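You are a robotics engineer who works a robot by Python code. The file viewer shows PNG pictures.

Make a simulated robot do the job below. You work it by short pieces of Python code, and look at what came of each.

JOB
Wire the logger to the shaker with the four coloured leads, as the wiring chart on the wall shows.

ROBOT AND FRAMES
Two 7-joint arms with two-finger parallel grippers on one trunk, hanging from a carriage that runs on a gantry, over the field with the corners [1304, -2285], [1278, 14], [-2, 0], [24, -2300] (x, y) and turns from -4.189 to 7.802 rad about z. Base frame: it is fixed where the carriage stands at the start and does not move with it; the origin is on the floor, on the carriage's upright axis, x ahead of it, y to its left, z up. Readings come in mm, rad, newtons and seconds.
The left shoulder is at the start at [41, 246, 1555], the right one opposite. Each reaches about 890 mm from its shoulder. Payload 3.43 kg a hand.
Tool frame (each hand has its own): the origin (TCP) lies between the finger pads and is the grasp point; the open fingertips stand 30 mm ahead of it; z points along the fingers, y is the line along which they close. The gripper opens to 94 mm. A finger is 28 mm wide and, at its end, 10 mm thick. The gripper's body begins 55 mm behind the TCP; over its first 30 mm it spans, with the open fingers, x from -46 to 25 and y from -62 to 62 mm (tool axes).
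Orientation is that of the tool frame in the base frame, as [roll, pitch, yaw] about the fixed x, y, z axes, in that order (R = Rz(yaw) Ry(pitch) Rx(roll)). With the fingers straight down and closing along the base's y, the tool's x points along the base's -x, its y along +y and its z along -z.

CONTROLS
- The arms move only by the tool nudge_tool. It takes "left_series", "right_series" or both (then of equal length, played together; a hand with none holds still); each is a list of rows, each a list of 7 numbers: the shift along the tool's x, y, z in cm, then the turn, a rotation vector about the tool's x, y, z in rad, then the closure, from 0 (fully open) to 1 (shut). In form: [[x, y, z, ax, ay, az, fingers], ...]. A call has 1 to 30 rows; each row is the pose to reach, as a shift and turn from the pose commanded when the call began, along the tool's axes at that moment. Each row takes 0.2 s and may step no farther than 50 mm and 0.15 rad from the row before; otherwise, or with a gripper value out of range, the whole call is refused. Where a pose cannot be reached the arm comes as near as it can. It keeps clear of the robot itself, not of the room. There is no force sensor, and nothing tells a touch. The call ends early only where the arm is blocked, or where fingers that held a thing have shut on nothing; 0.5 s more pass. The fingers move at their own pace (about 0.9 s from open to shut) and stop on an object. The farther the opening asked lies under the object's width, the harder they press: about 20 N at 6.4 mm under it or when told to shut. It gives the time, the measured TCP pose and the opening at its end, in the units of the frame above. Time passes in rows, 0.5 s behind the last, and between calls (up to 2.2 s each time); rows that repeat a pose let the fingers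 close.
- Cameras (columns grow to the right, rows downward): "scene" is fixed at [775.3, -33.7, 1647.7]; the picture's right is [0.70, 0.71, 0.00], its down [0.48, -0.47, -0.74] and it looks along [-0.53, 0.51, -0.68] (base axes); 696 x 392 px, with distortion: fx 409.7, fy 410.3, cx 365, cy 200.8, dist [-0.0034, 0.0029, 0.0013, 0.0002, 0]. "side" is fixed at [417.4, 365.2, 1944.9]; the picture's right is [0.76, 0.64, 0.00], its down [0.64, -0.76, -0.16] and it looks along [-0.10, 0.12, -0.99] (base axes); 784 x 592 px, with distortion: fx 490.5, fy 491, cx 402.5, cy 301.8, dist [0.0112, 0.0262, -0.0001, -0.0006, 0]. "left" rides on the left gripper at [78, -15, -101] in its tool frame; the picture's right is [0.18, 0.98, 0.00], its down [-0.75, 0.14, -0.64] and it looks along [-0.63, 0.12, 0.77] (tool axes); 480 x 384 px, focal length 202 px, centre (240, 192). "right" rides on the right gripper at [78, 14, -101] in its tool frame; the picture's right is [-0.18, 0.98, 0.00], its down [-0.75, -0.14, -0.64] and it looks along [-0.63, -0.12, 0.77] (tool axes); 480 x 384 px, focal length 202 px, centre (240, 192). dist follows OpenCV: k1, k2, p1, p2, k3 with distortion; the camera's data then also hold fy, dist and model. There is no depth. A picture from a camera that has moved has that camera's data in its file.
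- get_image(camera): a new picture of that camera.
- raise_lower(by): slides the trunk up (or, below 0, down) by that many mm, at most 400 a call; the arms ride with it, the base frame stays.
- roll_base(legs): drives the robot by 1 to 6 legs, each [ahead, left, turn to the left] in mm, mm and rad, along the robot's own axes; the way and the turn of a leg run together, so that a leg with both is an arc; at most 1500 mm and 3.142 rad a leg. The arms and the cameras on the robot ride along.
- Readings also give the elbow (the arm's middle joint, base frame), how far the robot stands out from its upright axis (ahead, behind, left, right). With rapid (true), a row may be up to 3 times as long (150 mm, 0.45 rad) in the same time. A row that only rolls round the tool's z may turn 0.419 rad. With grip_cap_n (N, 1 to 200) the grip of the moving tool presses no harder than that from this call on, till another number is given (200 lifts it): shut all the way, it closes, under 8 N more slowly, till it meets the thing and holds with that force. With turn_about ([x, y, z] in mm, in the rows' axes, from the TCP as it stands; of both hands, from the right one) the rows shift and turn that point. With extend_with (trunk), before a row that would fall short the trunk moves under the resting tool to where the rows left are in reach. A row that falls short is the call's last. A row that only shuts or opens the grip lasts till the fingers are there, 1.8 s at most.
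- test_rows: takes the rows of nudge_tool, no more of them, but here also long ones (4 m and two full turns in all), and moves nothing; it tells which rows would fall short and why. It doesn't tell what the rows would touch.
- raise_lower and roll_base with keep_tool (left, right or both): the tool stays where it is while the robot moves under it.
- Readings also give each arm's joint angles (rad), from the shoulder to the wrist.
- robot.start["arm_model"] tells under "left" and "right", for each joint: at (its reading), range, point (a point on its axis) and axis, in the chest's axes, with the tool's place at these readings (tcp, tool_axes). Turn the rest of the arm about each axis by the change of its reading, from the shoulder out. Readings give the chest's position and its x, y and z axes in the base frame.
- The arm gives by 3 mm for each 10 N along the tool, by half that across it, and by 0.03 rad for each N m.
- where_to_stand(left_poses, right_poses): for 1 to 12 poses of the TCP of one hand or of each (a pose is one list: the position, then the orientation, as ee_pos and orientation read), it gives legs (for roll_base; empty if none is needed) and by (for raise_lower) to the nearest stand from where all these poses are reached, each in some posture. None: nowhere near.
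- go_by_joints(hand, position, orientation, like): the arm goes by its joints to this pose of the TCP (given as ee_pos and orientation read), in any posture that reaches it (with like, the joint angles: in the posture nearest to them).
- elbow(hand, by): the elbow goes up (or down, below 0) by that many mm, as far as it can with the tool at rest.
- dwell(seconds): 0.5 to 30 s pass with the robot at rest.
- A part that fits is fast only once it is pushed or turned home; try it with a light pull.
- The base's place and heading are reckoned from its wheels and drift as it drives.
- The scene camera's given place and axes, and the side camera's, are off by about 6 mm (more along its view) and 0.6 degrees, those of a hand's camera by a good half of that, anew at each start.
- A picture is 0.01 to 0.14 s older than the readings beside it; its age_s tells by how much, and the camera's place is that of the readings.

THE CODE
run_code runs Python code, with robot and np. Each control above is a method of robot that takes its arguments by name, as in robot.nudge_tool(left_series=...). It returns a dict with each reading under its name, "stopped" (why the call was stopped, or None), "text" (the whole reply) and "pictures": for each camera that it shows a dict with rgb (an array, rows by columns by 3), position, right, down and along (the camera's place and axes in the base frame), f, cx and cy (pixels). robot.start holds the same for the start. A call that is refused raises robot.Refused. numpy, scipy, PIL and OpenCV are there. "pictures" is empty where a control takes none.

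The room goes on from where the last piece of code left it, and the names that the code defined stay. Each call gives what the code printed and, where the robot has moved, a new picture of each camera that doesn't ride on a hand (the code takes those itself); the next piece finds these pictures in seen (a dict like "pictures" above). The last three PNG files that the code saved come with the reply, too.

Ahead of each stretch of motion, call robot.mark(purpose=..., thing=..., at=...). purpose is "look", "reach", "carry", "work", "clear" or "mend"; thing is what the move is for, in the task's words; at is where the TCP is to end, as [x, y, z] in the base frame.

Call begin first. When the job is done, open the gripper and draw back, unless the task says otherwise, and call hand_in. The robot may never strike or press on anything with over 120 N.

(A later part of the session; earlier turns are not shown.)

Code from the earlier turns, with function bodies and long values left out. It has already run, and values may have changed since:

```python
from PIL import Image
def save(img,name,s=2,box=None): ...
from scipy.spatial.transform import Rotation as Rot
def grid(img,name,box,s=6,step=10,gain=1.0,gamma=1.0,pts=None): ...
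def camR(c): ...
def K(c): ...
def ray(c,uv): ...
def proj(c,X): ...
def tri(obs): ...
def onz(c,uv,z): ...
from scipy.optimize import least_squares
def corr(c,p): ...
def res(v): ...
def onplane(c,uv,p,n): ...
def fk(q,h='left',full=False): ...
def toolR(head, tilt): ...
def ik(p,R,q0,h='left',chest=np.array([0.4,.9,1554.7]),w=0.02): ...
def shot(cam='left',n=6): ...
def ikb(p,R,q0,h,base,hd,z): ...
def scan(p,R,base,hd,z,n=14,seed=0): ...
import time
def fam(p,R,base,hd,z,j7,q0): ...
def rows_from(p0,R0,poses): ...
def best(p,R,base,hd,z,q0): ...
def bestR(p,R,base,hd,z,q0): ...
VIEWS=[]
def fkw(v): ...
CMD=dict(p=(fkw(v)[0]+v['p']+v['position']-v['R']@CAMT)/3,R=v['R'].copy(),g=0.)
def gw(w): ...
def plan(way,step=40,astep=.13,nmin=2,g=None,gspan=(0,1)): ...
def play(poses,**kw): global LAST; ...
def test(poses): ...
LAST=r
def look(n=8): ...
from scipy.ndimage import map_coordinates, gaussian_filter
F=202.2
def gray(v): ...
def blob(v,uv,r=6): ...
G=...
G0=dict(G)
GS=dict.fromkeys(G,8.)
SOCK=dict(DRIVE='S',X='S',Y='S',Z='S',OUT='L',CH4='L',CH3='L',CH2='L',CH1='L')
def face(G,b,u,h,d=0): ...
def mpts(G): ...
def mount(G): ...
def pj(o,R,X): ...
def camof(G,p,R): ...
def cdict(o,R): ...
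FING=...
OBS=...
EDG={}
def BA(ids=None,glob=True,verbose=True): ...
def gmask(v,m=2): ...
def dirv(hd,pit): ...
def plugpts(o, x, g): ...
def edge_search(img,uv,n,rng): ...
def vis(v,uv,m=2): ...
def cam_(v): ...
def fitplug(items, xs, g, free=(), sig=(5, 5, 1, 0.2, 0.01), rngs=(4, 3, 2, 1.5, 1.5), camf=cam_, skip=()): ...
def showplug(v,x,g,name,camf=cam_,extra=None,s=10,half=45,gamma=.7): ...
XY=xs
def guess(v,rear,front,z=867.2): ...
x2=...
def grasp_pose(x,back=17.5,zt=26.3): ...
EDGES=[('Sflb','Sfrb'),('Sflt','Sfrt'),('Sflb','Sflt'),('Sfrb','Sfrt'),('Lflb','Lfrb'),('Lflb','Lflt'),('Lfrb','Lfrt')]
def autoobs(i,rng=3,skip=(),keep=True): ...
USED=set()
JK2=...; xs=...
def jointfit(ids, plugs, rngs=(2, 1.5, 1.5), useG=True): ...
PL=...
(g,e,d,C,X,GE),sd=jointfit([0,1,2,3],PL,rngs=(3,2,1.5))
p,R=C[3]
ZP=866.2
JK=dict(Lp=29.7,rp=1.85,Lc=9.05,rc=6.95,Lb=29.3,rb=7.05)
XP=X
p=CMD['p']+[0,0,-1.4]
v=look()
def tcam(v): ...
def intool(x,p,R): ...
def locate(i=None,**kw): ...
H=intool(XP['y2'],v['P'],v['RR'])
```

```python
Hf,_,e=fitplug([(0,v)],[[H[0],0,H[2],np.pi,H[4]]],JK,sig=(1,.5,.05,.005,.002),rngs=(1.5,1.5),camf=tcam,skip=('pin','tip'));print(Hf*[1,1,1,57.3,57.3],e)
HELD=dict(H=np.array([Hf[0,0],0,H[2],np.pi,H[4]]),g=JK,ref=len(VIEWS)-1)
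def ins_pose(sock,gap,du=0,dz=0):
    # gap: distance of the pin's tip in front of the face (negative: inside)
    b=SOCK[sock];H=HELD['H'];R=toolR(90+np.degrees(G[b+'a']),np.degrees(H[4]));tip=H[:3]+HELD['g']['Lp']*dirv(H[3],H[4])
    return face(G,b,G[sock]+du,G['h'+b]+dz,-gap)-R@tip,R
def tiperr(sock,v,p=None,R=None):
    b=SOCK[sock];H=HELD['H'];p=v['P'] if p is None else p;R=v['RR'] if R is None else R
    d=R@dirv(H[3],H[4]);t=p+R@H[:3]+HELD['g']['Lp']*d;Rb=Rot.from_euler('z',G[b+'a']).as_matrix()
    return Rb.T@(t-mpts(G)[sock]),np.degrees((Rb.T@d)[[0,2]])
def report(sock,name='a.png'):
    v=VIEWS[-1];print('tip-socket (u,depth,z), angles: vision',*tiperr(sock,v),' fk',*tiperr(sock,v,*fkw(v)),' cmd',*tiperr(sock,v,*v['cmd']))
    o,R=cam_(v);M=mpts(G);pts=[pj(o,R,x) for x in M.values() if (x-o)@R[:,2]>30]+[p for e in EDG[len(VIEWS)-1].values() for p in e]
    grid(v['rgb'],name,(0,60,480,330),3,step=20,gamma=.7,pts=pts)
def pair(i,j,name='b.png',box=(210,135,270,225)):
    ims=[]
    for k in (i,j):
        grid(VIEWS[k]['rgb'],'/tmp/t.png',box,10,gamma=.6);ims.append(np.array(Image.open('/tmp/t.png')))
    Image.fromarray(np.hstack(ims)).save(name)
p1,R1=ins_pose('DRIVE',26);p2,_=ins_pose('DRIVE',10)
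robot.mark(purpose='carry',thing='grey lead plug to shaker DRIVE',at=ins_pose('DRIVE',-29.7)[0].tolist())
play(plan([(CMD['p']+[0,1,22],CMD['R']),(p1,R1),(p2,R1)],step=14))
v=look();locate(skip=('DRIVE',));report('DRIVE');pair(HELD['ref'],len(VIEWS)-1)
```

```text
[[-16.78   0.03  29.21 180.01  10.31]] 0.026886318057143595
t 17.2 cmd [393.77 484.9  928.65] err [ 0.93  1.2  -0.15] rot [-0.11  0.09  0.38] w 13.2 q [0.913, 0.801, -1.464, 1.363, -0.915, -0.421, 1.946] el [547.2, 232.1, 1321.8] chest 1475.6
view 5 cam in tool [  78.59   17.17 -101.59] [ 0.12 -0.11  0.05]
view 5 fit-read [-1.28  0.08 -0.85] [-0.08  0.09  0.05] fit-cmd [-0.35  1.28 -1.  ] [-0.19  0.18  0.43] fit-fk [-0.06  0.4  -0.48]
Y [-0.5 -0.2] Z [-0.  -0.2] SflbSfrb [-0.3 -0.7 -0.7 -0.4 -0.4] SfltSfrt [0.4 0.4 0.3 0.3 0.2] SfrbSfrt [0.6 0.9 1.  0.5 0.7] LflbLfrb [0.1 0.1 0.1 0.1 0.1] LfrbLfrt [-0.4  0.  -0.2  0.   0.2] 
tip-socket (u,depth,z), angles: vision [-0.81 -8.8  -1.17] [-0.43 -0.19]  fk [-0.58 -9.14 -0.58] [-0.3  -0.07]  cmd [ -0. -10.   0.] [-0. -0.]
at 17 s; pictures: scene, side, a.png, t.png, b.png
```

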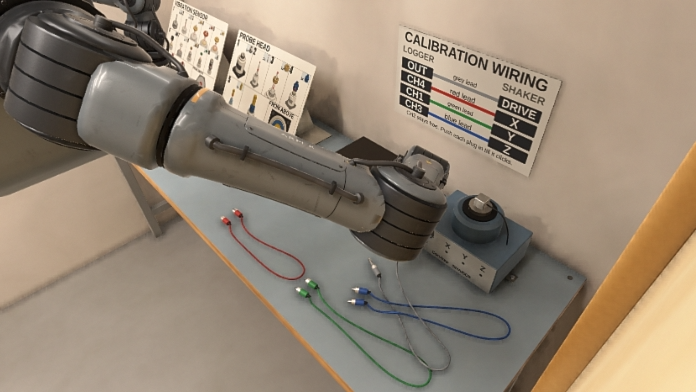

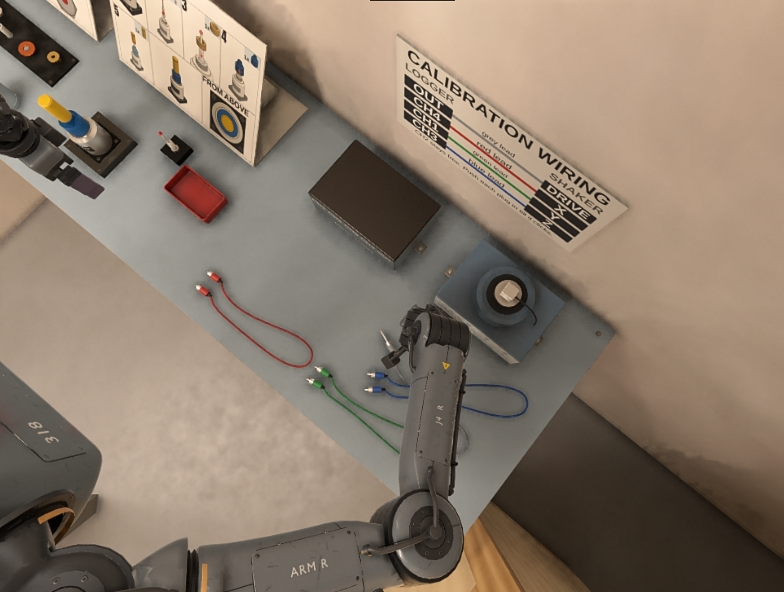

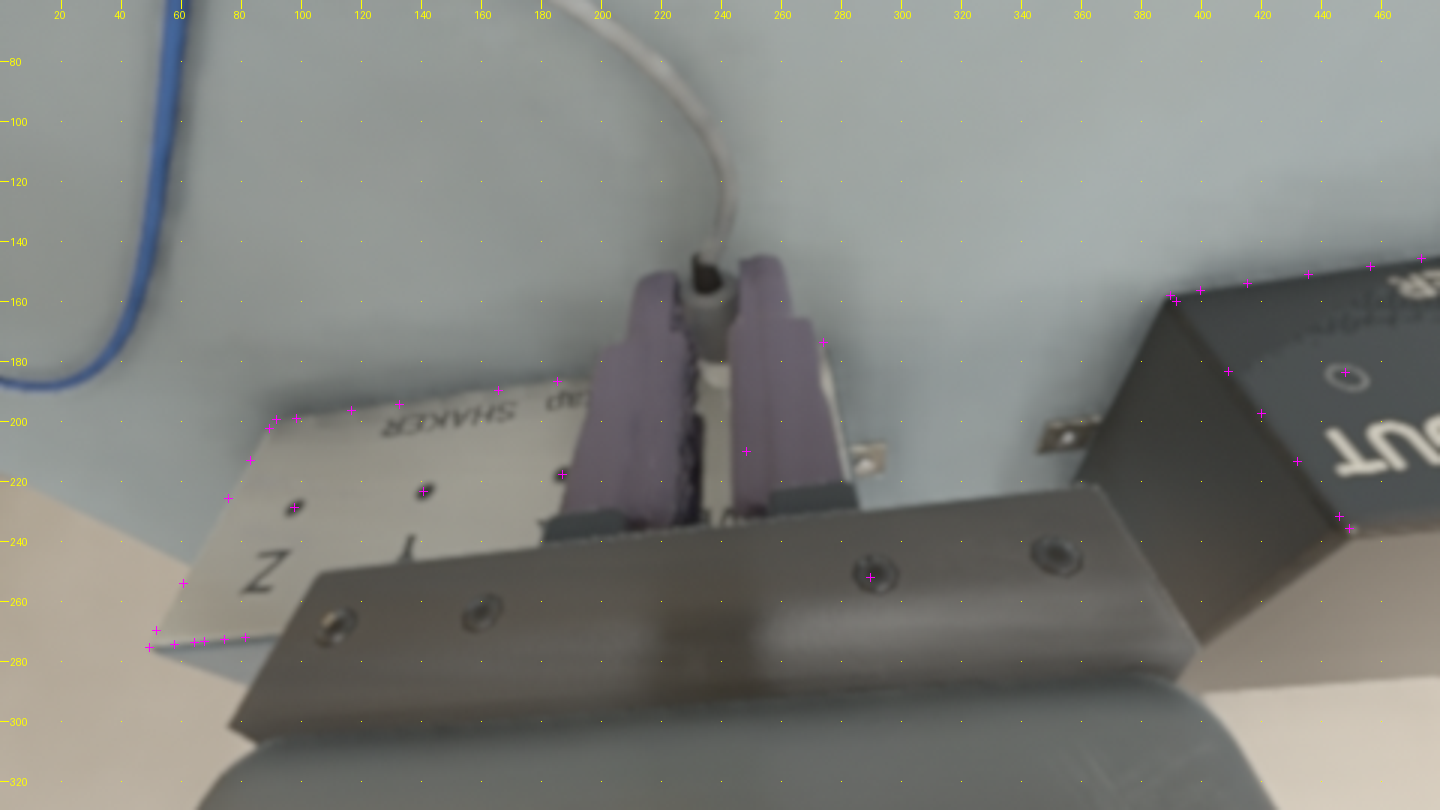

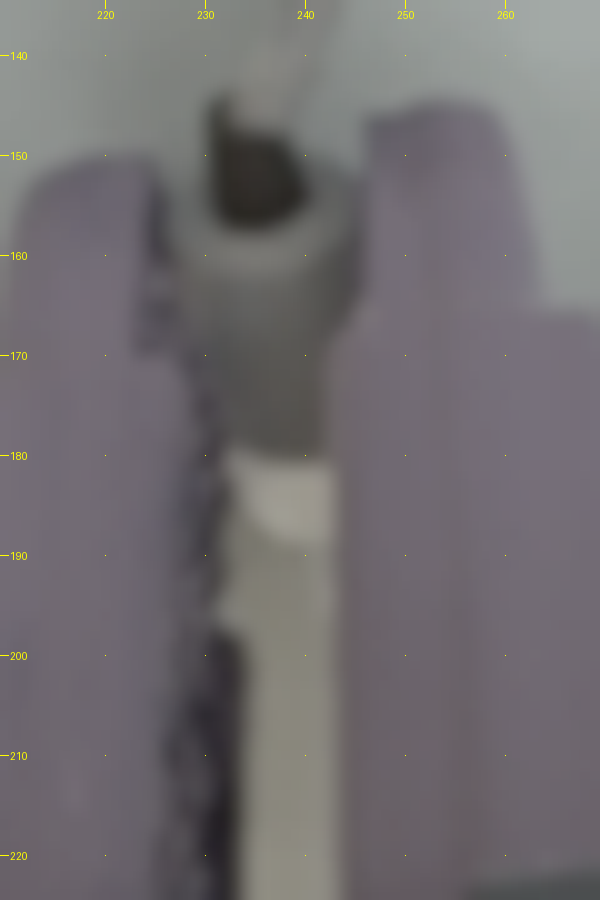

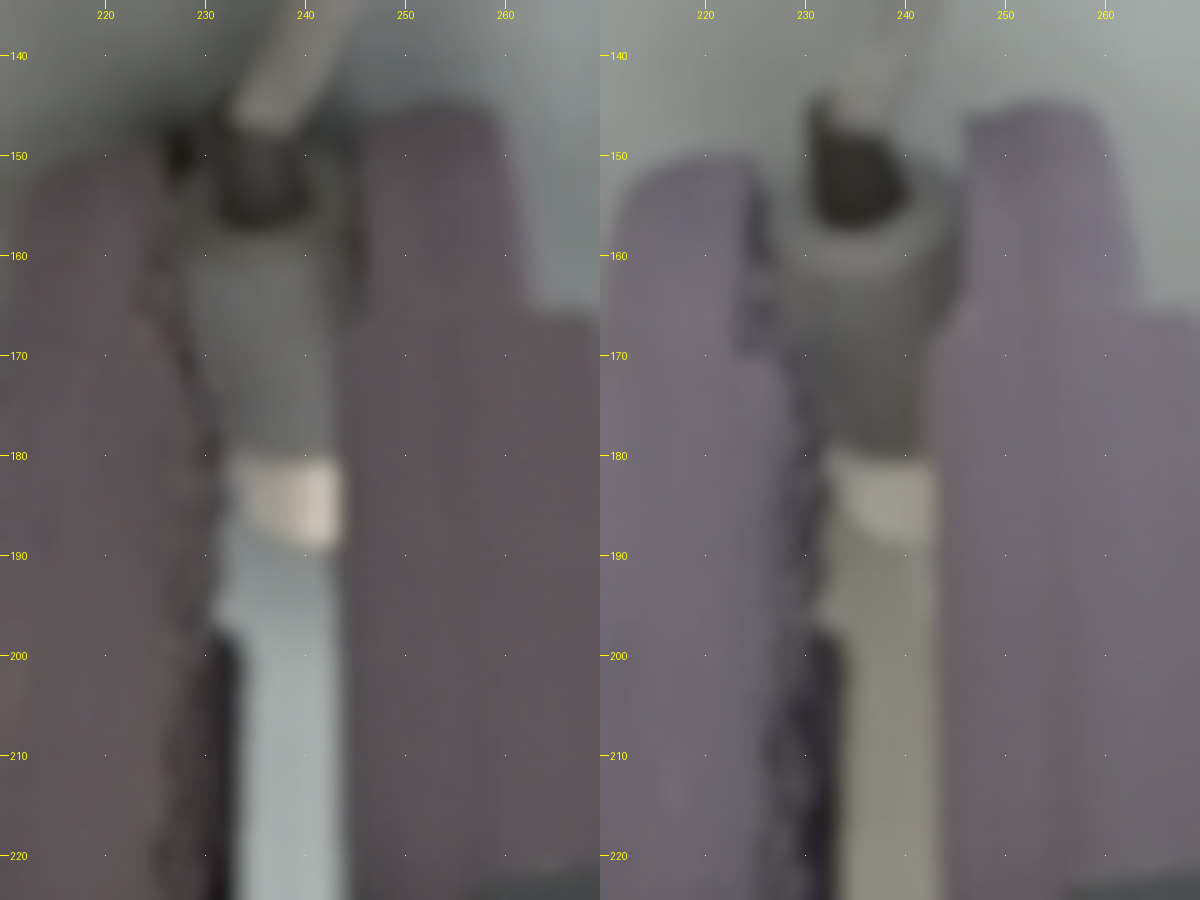

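```python
def pair(i,j,name='b.png',box=(210,135,270,225)):
    import os
    ims=[]
    for k in (i,j):
        grid(VIEWS[k]['rgb'],name,box,10,gamma=.6);ims.append(np.array(Image.open(name)))
    Image.fromarray(np.hstack(ims)).save(name)
def rect(v,b,u0,u1,h0,h1,res=.25):
    o,R=cam_(v);u,h=np.meshgrid(np.arange(u0,u1+1e-6,res),np.arange(h1,h0-1e-6,-res));X=np.moveaxis(face(G,b,u,h,0*u),0,-1);uv=pj(o,R,X)
    im=np.stack([map_coordinates(v['rgb'][...,k],[uv[...,1],uv[...,0]],order=3,mode='constant') for k in range(3)],-1)
    ok=map_coordinates(1.-gmask(v,1),[uv[...,1],uv[...,0]],order=1)>.99
    return im,u,h,ok
def ring(v,k,rr=2.9,span=3):
    im,u,h,ok=rect(v,'L',G[k]-8,G[k]+8,G['hL']-8,G['hL']+8,.4);g=im.mean(2)
    if ok[np.hypot(u-G[k],h-G['hL'])<5].mean()<.97: return None
    def f(c):
        du=u-c[0];dh=h-c[1];r=np.hypot(du,dh)+1e-6;w=np.exp(-.5*((r-rr)/.85)**2);a=np.arctan2(dh,du)
        A=np.stack([w,w*np.cos(a),w*np.sin(a),w*np.cos(2*a),w*np.sin(2*a),1/(1+np.exp((r-2)/.4)),np.ones_like(w),du,dh],-1)[ok]
        reg=np.diag([0,1,1,1,1,0,0,0,0])*3.;co=np.linalg.lstsq(np.r_[A,reg],np.r_[g[ok],np.zeros(9)],rcond=None)[0];f.co=co
        return np.r_[A@co-g[ok],reg@co]
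    c0=min([(G[k]+a,G['hL']+b) for a in np.arange(-span,span+.1) for b in np.arange(-span,span+.1)],key=lambda c:(f(c)**2).sum())
    s=least_squares(f,c0);f(s.x);o,R=cam_(v)
    return pj(o,R,face(G,'L',*s.x)),s.x,f.co[0]/np.std(s.fun)
G['hL']=42.;G0['hL']=42.
rr=ring(VIEWS[5],'OUT');print(rr);OBS[5]['OUT']=rr[0]
for k in ('CH1','CH2','CH3'):
    rr=ring(VIEWS[0],k);print(k,rr);OBS[0][k]=rr[0]
PL={n:(XP[n],)+PL[n][1:] for n in PL}
def refit(ids):
    global ZP,XP
    (g,e,d,C,X,GE),sd=jointfit(ids,PL,rngs=(1.5,1.5));G.update(g);ZP=e['ZP'];XP=X
    for j,i in enumerate(ids):
        v=VIEWS[i];v['d']=d[j];v['P'],v['RR']=C[i];v['cam']=cdict(*camof(G,*C[i]))
    print({k:round(float(x),4 if GS[k]<.1 else 2) for k,x in g.items()});print({k:round(float(x),2) for k,x in e.items()},'lift',g['zT']+g['hS']-ZP,g['zT']+g['hL']-ZP)
t0=time.time();refit(list(range(6)));print(time.time()-t0)
for i in range(6): print(i,VIEWS[i]['P']-fkw(VIEWS[i])[0],np.degrees(Rot.from_matrix(VIEWS[i]['RR']@fkw(VIEWS[i])[1].T).as_rotvec()))
def held(i,kind,back=17.3):
    v=VIEWS[i];p,R=v['P'],v['RR'];up=R.T@[0,0,1];pit=np.arctan2(-up[0],-up[2])
    def at(s): 
        x=-s;return np.array([x,0,(ZP-p[2]-up[0]*x)/up[2],np.pi,pit])
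    for it in range(4):
        Hf,_,e=fitplug([(0,v)],[at(back)],kind,sig=(3,.5,.02,.005,.001),rngs=(2.5 if it==0 else 1.5,),camf=tcam,skip=('pin','tip'));back+=(-Hf[0,0]-back)*1.12
    HELD.update(H=at(back),g=kind,ref=i);print('held',HELD['H']*[1,1,1,57.3,57.3],'y',Hf[0,1],e)
held(4,JK);report('DRIVE')
Image.fromarray(np.clip(np.hstack([rect(VIEWS[3],'S',G['DRIVE']-8,G['DRIVE']+8,34,50,.04)[0],2*rect(VIEWS[5],'L',G['OUT']-8,G['OUT']+8,34,50,.04)[0],rect(VIEWS[2],'S',G['X']-8,G['X']+8,34,50,.04)[0]]),0,255).astype(np.uint8)).save('a.png')
```

```text
(array([449.47, 185.28]), array([-28.,  42.]), np.float64(2.7566800382314334))
CH1 (array([259.23, 196.49]), array([-209.35,   41.11]), np.float64(3.3855187091872048))
CH2 (array([234.78, 200.22]), array([-163.27,   42.14]), np.float64(4.642300104164279))
CH3 (array([210.86, 203.07]), array([-116.78,   40.9 ]), np.float64(5.2662190656942345))
{'cx': 80.56, 'cy': 15.78, 'cz': -100.09, 'rx': 0.0041, 'ry': -0.0045, 'rz': -0.0086, 'fa': 13.63, 'fd': 1.14, 'zT': 861.69, 'Sx': 363.25, 'Sy': 545.33, 'Sa': 0.0107, 'SW': 215.08, 'SH': 86.24, 'Lx': 248.55, 'Ly': 544.15, 'La': 0.0169, 'LW': 235.68, 'LH': 86.09, 'hS': 42.24, 'hL': 41.73, 'DRIVE': 29.87, 'X': 90.18, 'Y': 138.33, 'Z': 186.25, 'OUT': -27.76, 'CH4': -74.0, 'CH3': -117.77, 'CH2': -163.93, 'CH1': -209.88}
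{'Lp': 29.62, 'Lc': 9.06, 'rc': 6.93, 'Lb': 29.22, 'rb': 7.12, 'rp': 2.38, 'Lc2': 8.72, 'Lb2': 28.42, 'rb2': 6.75, 'rc2': 6.92, 'Lp2': 8.61, 'ZP': 866.75} lift 37.184604492339645 36.67203180694344
9.35779333114624
0 [-0.03  1.04 -0.46] [ 0.13 -0.05  0.08]
1 [ 0.65  0.39 -0.01] [ 0.12 -0.09 -0.16]
2 [ 0.17  0.44 -0.49] [-0.17  0.02 -0.01]
3 [-0.31  0.59  0.27] [ 0.05 -0.1  -0.16]
4 [-0.36  0.25  0.33] [0.07 0.03 0.02]
5 [-0.11  0.02 -0.02] [-0.06  0.04  0.04]
held [-16.44   0.    28.8  180.01  10.34] y 0.07724299739710579 0.026343735304202094
tip-socket (u,depth,z), angles: vision [-0.68 -8.87 -1.34] [-0.27 -0.15]  fk [-0.51 -8.87 -1.27] [-0.23 -0.1 ]  cmd [ 0.06 -9.73 -0.69] [ 0.07 -0.03]
at 17 s; pictures: a.png
```

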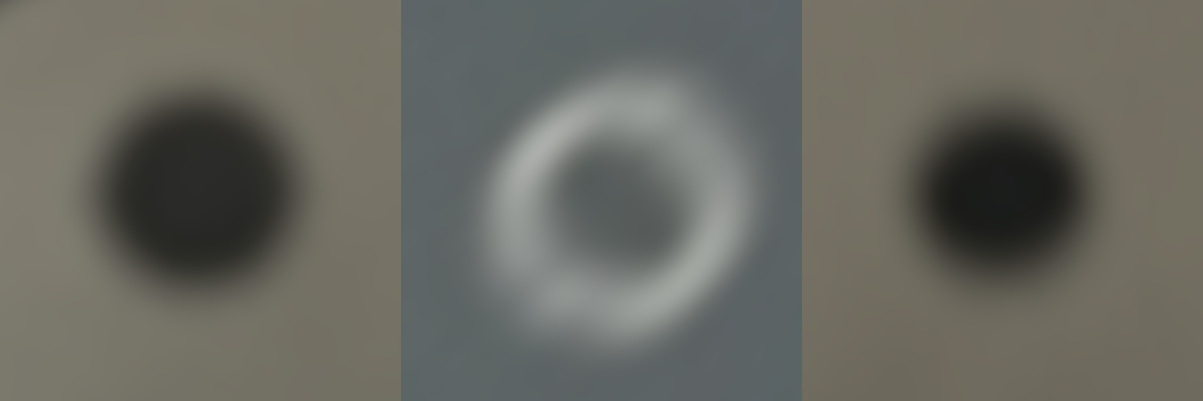

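```python
rr=ring(VIEWS[5],'OUT',4.3);print(rr);OBS[5]['OUT']=rr[0]
for k in ('CH1','CH2','CH3'): OBS[0][k]=ring(VIEWS[0],k,3.6)[0]
refit(list(range(6)));held(4,JK);e,_=tiperr('DRIVE',VIEWS[5]);print(e)
def advance(sock,du,dd,dz,n,lead=.4):
    Rb=Rot.from_euler('z',G[SOCK[sock]+'a']).as_matrix();p0=CMD['p'].copy()
    return [(p0+Rb@np.array([du*min(1,(i/n)/lead),dd*i/n,dz*min(1,(i/n)/lead)]),CMD['R'],CMD['g']) for i in range(1,n+1)]
def inhand(v):
    H=HELD['H'];Hf,_,e=fitplug([(0,v)],[H],HELD['g'],sig=(3,.5,.02,.005,.001),rngs=(2.5,1.5),camf=tcam,skip=('pin','tip'));print('slip',Hf[0,:2]-H[:2],round(e,2));return Hf[0]
robot.mark(purpose='work',thing='push grey plug into shaker DRIVE',at=ins_pose('DRIVE',-29.7)[0].tolist())
play(advance('DRIVE',-e[0],3.5-e[1],-e[2],6))
v=look();locate(skip=('DRIVE',));report('DRIVE');inhand(v);pair(HELD['ref'],len(VIEWS)-1)
```

```text
(array([448.52, 185.31]), array([-27.07,  41.67]), np.float64(8.642257762094143))
{'cx': 80.56, 'cy': 15.78, 'cz': -100.09, 'rx': 0.0042, 'ry': -0.0045, 'rz': -0.0086, 'fa': 13.63, 'fd': 1.14, 'zT': 861.7, 'Sx': 363.26, 'Sy': 545.32, 'Sa': 0.0107, 'SW': 215.07, 'SH': 86.23, 'Lx': 248.55, 'Ly': 544.17, 'La': 0.0176, 'LW': 235.68, 'LH': 86.12, 'hS': 42.24, 'hL': 41.6, 'DRIVE': 29.86, 'X': 90.17, 'Y': 138.32, 'Z': 186.24, 'OUT': -27.07, 'CH4': -74.0, 'CH3': -117.29, 'CH2': -163.3, 'CH1': -209.33}
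{'Lp': 29.59, 'Lc': 9.05, 'rc': 6.93, 'Lb': 29.22, 'rb': 7.12, 'rp': 2.42, 'Lc2': 8.73, 'Lb2': 28.42, 'rb2': 6.75, 'rc2': 6.91, 'Lp2': 8.6, 'ZP': 866.76} lift 37.18083000768729 36.54094916280167
held [-16.43   0.    28.79 180.01  10.34] y 0.07891625098805402 0.026514766477668414
[-0.67 -8.87 -1.34]
t 18.7 cmd [394.3  497.28 929.99] err [-0.3  -0.18  1.21] rot [-0.17  0.14  0.33] w 13.2 q [0.927, 0.775, -1.457, 1.314, -0.927, -0.405, 1.929] el [540.9, 238.2, 1320.6] chest 1475.6
view 6 cam in tool [ 76.7   15.04 -99.32] [ 0.09 -0.03 -0.01]
view 6 fit-read [-0.23  0.98 -1.2 ] [-0.01 -0.01 -0.02] fit-cmd [-0.53  0.81  0.01] [-0.18  0.14  0.31] fit-fk [0.05 0.08 0.02]
Y [ 0. -0.] Z [0. 0.] SflbSfrb [-0.4  0.1 -0.5 -0.1 -0.4] SfltSfrt [ 0.1  0.2  0.1 -0.   0. ] SfrbSfrt [ 0.3 -0.   0.5 -0.2 -0.3] LflbLfrb [-0.2 -0.  -0.1  0.   0.1] LfrbLfrt [-0.2 -0.2 -0.1 -0.1  0.1] 
tip-socket (u,depth,z), angles: vision [-0.13  3.38  0.5 ] [-0.23 -0.21]  fk [-0.14  3.33  0.53] [-0.23 -0.15]  cmd [0.73 2.64 0.65] [ 0.07 -0.03]
slip [-0.52  0.36] 0.32
at 19 s; pictures: scene, side, a.png, b.png
```

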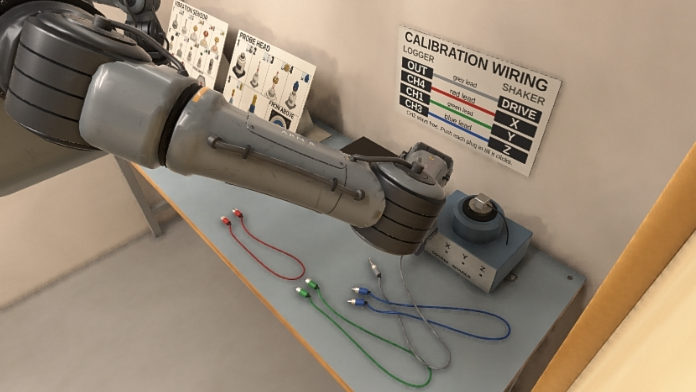

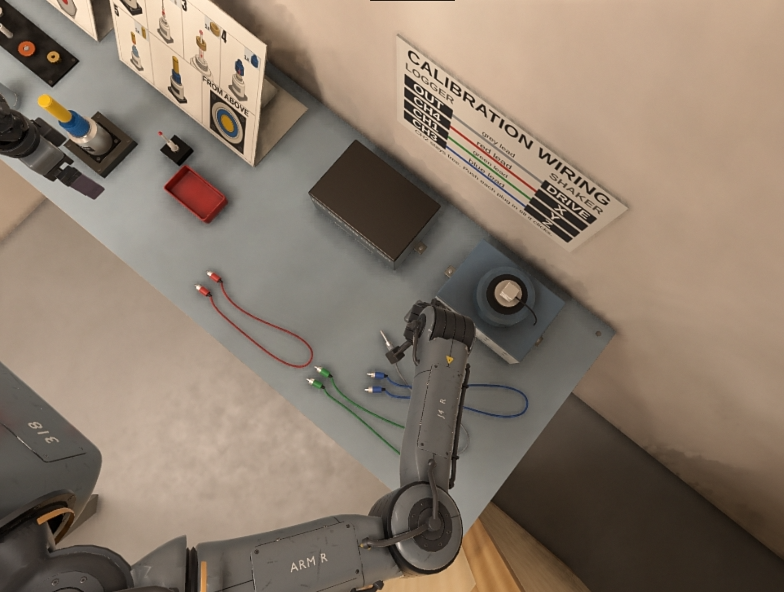

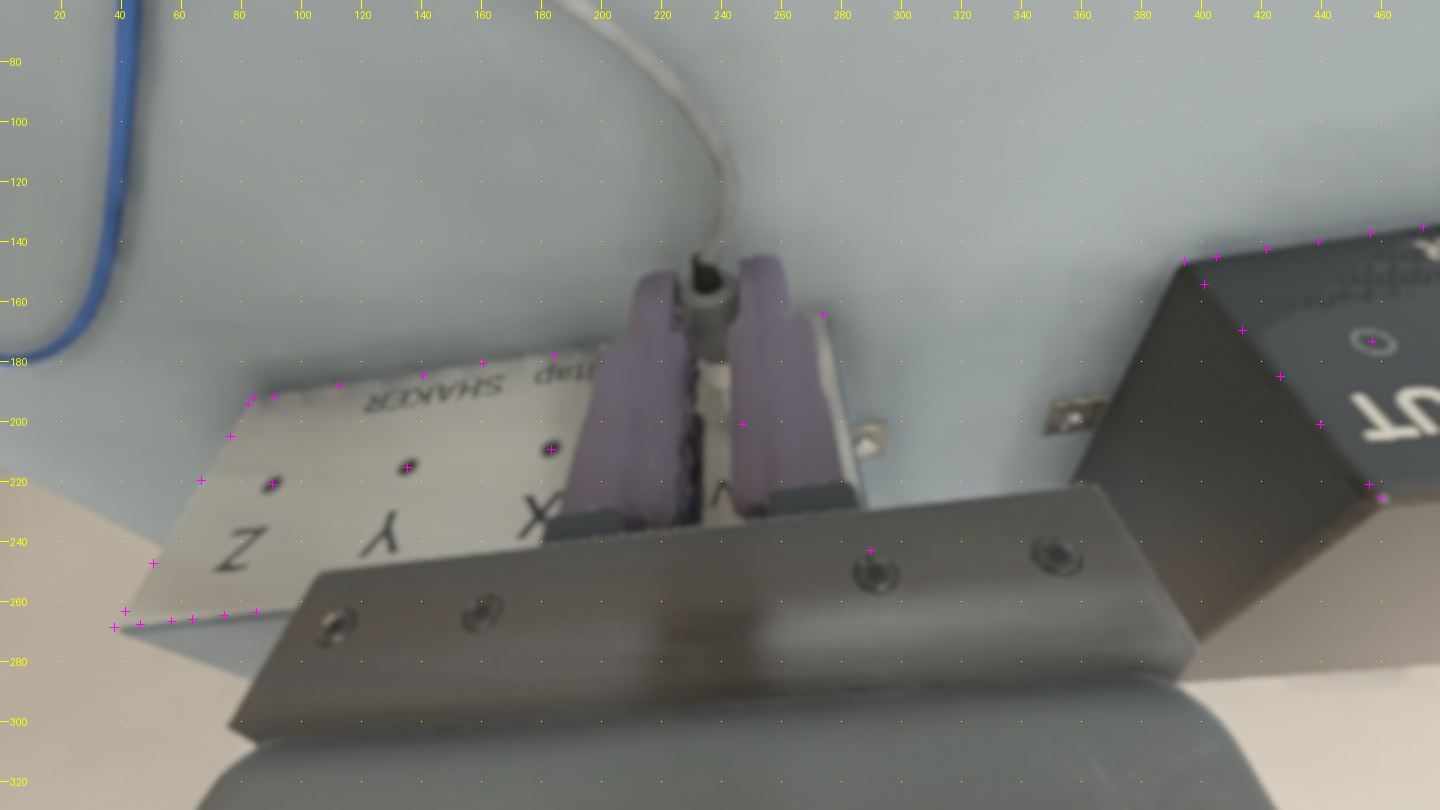

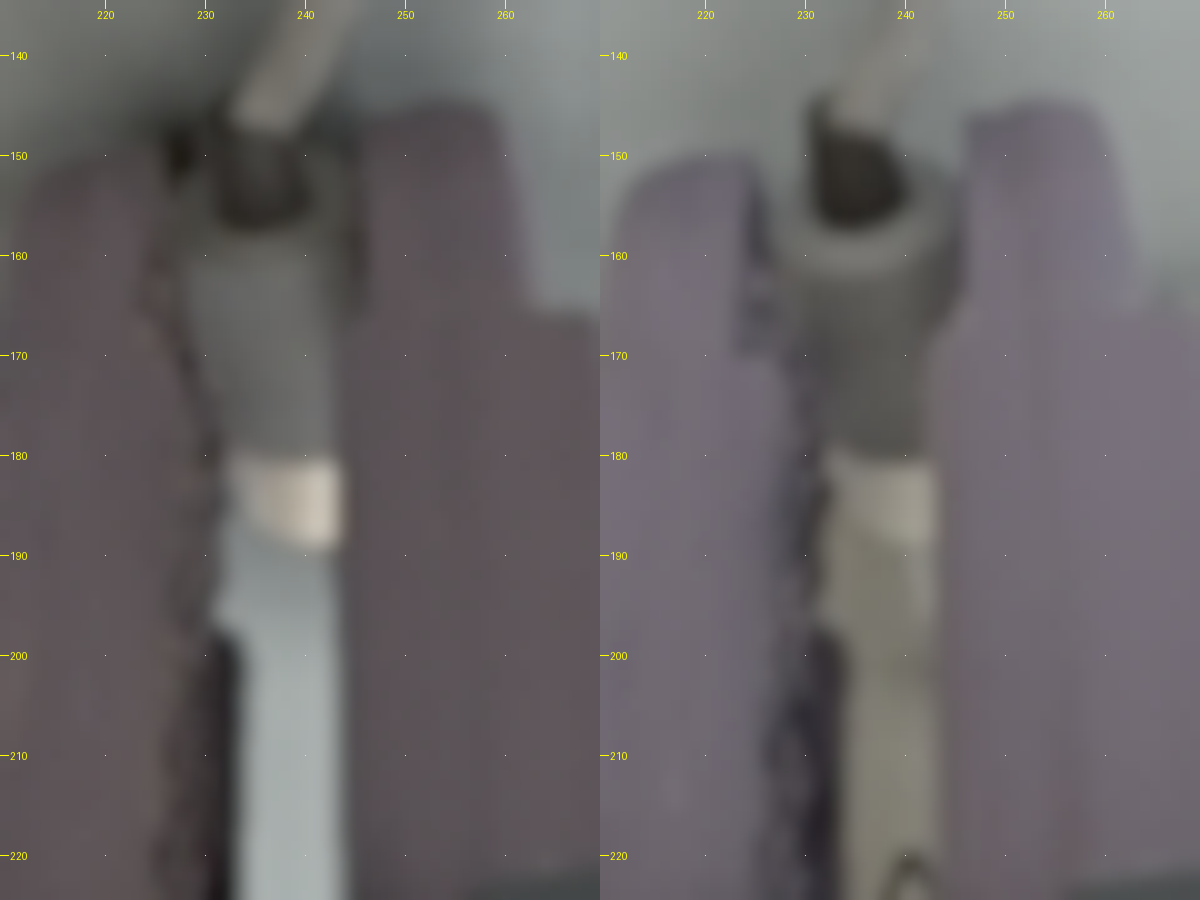

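```python
e,_=tiperr('DRIVE',v)
a=advance('DRIVE',0,24-e[1],-.3,5,1);CM0=dict(CMD);CMD['p']=a[-1][0];a+=advance('DRIVE',0,8.2,0,4);CMD.update(CM0)
play(a);USED.add('DRIVE')
v=look();locate();report('DRIVE');inhand(v);pair(6,len(VIEWS)-1)
```

```text
t 20.9 cmd [393.99 526.1  929.69] err [-0.69 -8.1  -0.49] rot [-1.08  0.08  0.32] w 13.2 q [0.953, 0.712, -1.447, 1.192, -0.953, -0.363, 1.887] el [523.8, 254.7, 1318.2] chest 1476.6
view 7 cam in tool [  78.01   14.44 -100.99] [ 0.01 -0.08  0.02]
view 7 fit-read [ 0.4   0.41 -0.05] [0.04 0.05 0.01] fit-cmd [-0.3  -7.69 -0.54] [-1.04  0.13  0.33] fit-fk [-1.23  0.15 -0.68]
X [-0.1  0.2] Y [0. 0.] Z [0.1 0. ] SflbSfrb [-0.2  0.3 -0.2 -0.2 -0.2] SfltSfrt [-0.  -0.  -0.  -0.1 -0.2] SfrbSfrt [-0.1  0.1  0.4 -0.4  0.1] LflbLfrb [-0.1  0.  -0.1  0.   0. ] LfrbLfrt [-0.4  0.1  0.1  0.2 -0. ] 
tip-socket (u,depth,z), angles: vision [-0.01 23.31 -1.11] [-0.26 -1.07]  fk [ 1.27 23.13 -0.46] [-0.19 -1.1 ]  cmd [ 0.73 31.47  0.35] [ 0.07 -0.03]
slip [-0.11 -0.02] 0.14
at 21 s; pictures: scene, side, a.png, b.png
```

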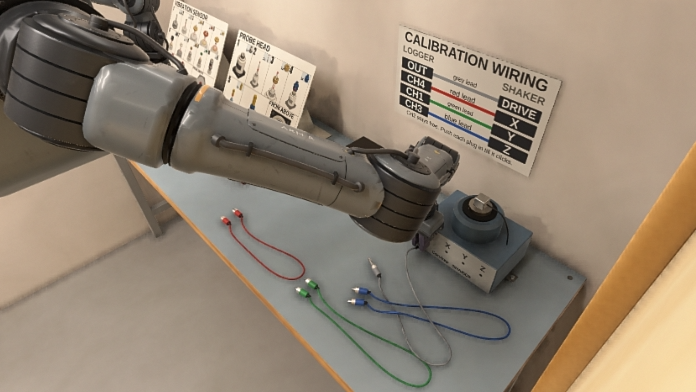

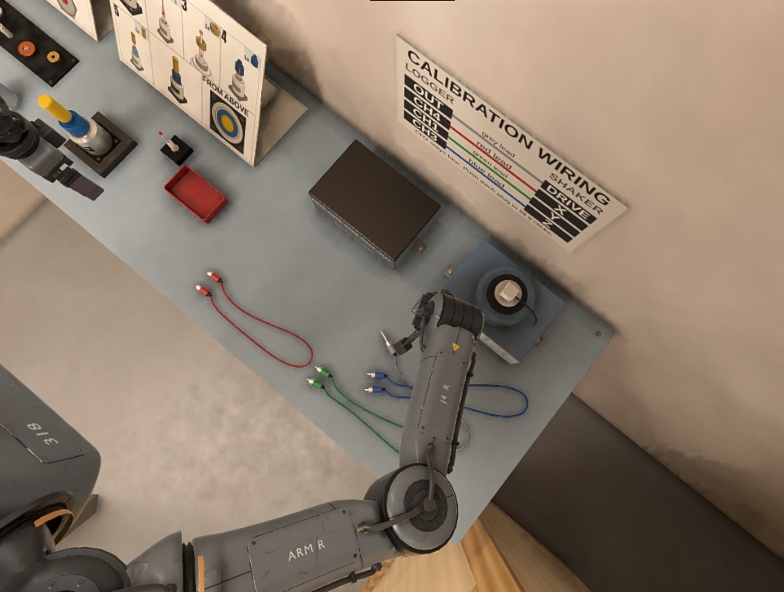

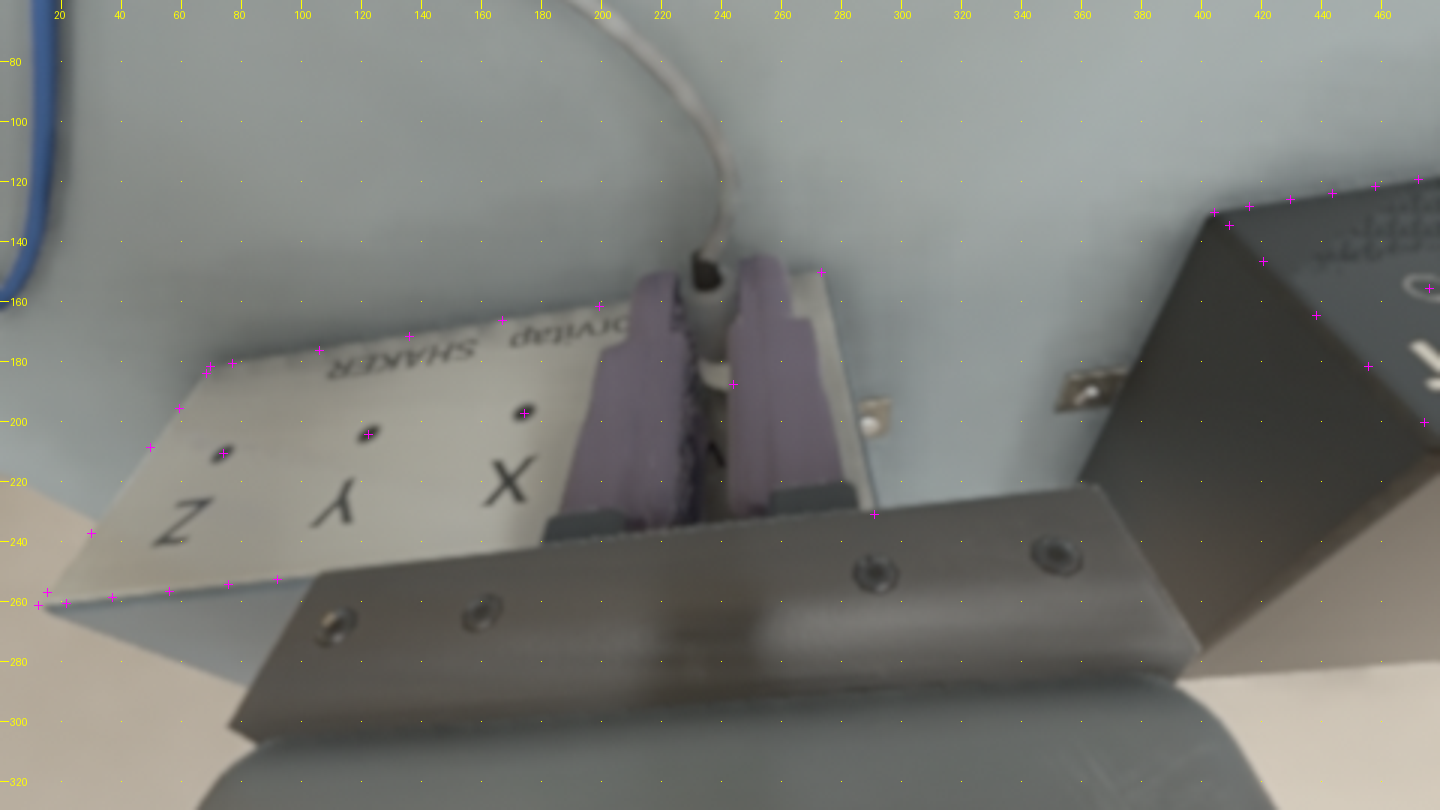

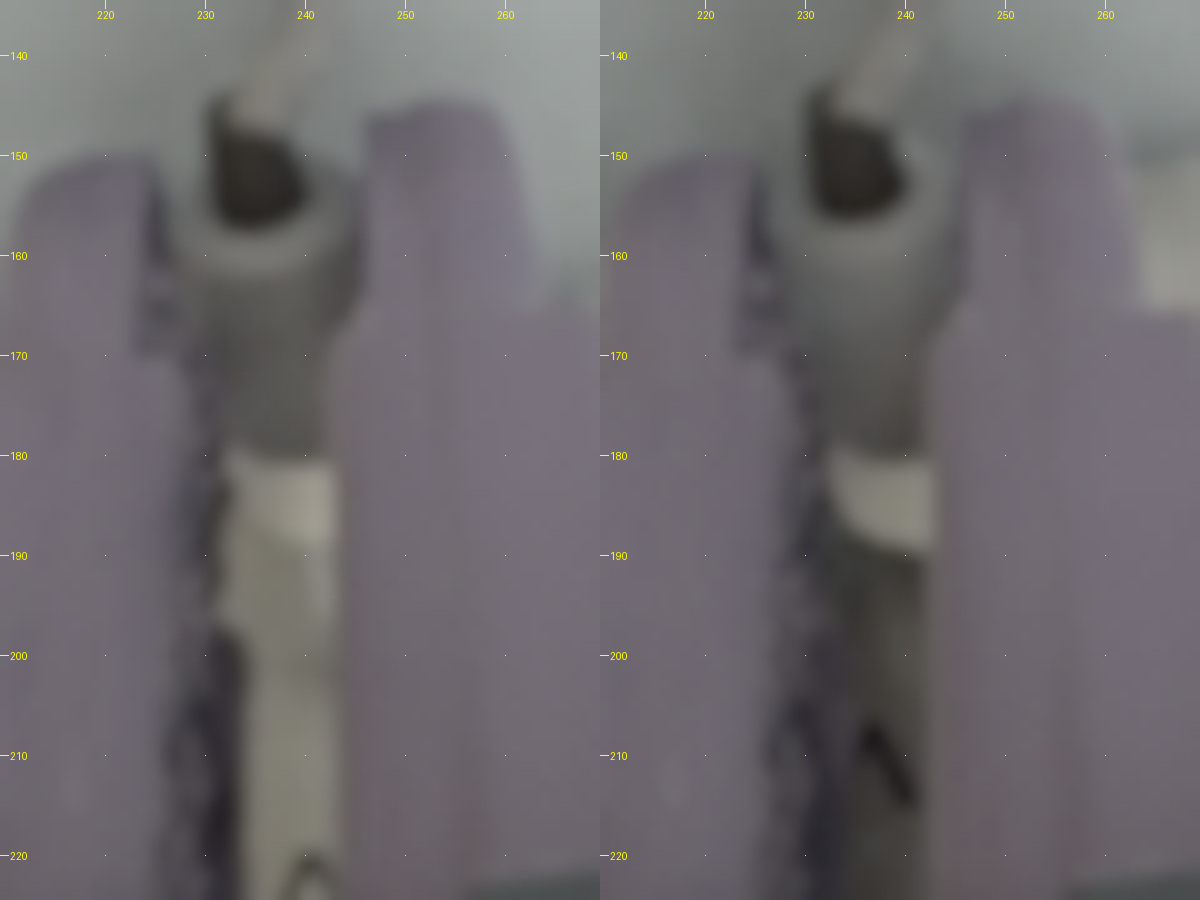

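```python
print(LAST['text'])
for i in (5,6,7): print(VIEWS[i]['chest'],VIEWS[i]['cax'].round(4).tolist())
v=VIEWS[7];A=v['cax'].T
def jacw(v):
    p0,R0=fk(v['q'],'right');J=[]
    for k in range(7):
        q=v['q'].copy();q[k]+=1e-5;p,R=fk(q,'right');J.append(np.r_[A@(p-p0),A@Rot.from_matrix(R@R0.T).as_rotvec()]/1e-5)
    return np.array(J).T
print(jacw(v))
grid(shot('scene')['rgb'],'a.png',(380,170,540,300),8,gamma=.7)
grid(shot('side')['rgb'],'b.png',(390,230,570,380),7,gamma=.7)
vl=shot('left');grid(vl['rgb'],'c.png',(0,100,200,280),6,gamma=.7)
```

```text
clock: 20.9
left_ee_pos: [-280.0, 265.8, 1102.9]
left_orientation: [-3.141, -0.001, -1.562]
left_gripper_width: 94.1
left_joint angles: [0.813, 1.405, -1.164, 2.297, -1.386, -0.312, 2.409]
left_elbow: [-495.8, 87.9, 1426.6]
right_ee_pos: [393.3, 518.0, 929.2]
right_orientation: [3.14, 0.161, -1.556]
right_gripper_width: 13.2
right_joint angles: [0.953, 0.712, -1.447, 1.192, -0.953, -0.363, 1.887]
right_elbow: [523.8, 254.7, 1318.2]
right joints allow a turn about the tool's z of: [4.363, -5.411]
trunk travel left (down, up): [-628.0, 153.0]
robot x, y, heading: [82.8, -15.5, 1.577]
stands out: [569.0, 94.0, 649.0, 516.0]
chest position: [83.1, -18.0, 1476.6]
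chest axes: [[-0.0062, 1.0, -0.0019], [-1.0, -0.0062, -0.0001], [-0.0001, 0.0019, 1.0]]
[  82.5  -16.8 1475.6] [[-0.0063, 1.0, 0.0001], [-1.0, -0.0063, 0.0001], [0.0001, -0.0001, 1.0]]
[  82.6  -16.9 1475.6] [[-0.0063, 1.0, 0.0], [-1.0, -0.0063, 0.0], [0.0, 0.0, 1.0]]
[  83.1  -18.  1476.6] [[-0.0062, 1.0, -0.0019], [-1.0, -0.0062, -0.0001], [-0.0001, 0.0019, 1.0]]
[[  -3.43  720.26 -121.58 -426.3   -82.72 -179.78    0.09]
 [ 546.72  -51.62  326.19  -76.5   238.75  -60.84    0.07]
 [ 494.3    40.08  280.54   90.79   39.36   -8.94    0.01]
 [   1.      0.      0.65    0.09    0.88   -0.32   -0.01]
 [   0.01   -0.58    0.62    0.51    0.36    0.93    0.16]
 [   0.     -0.81   -0.44    0.85   -0.31    0.15   -0.99]]
at 21 s; pictures: a.png, b.png, c.png
```

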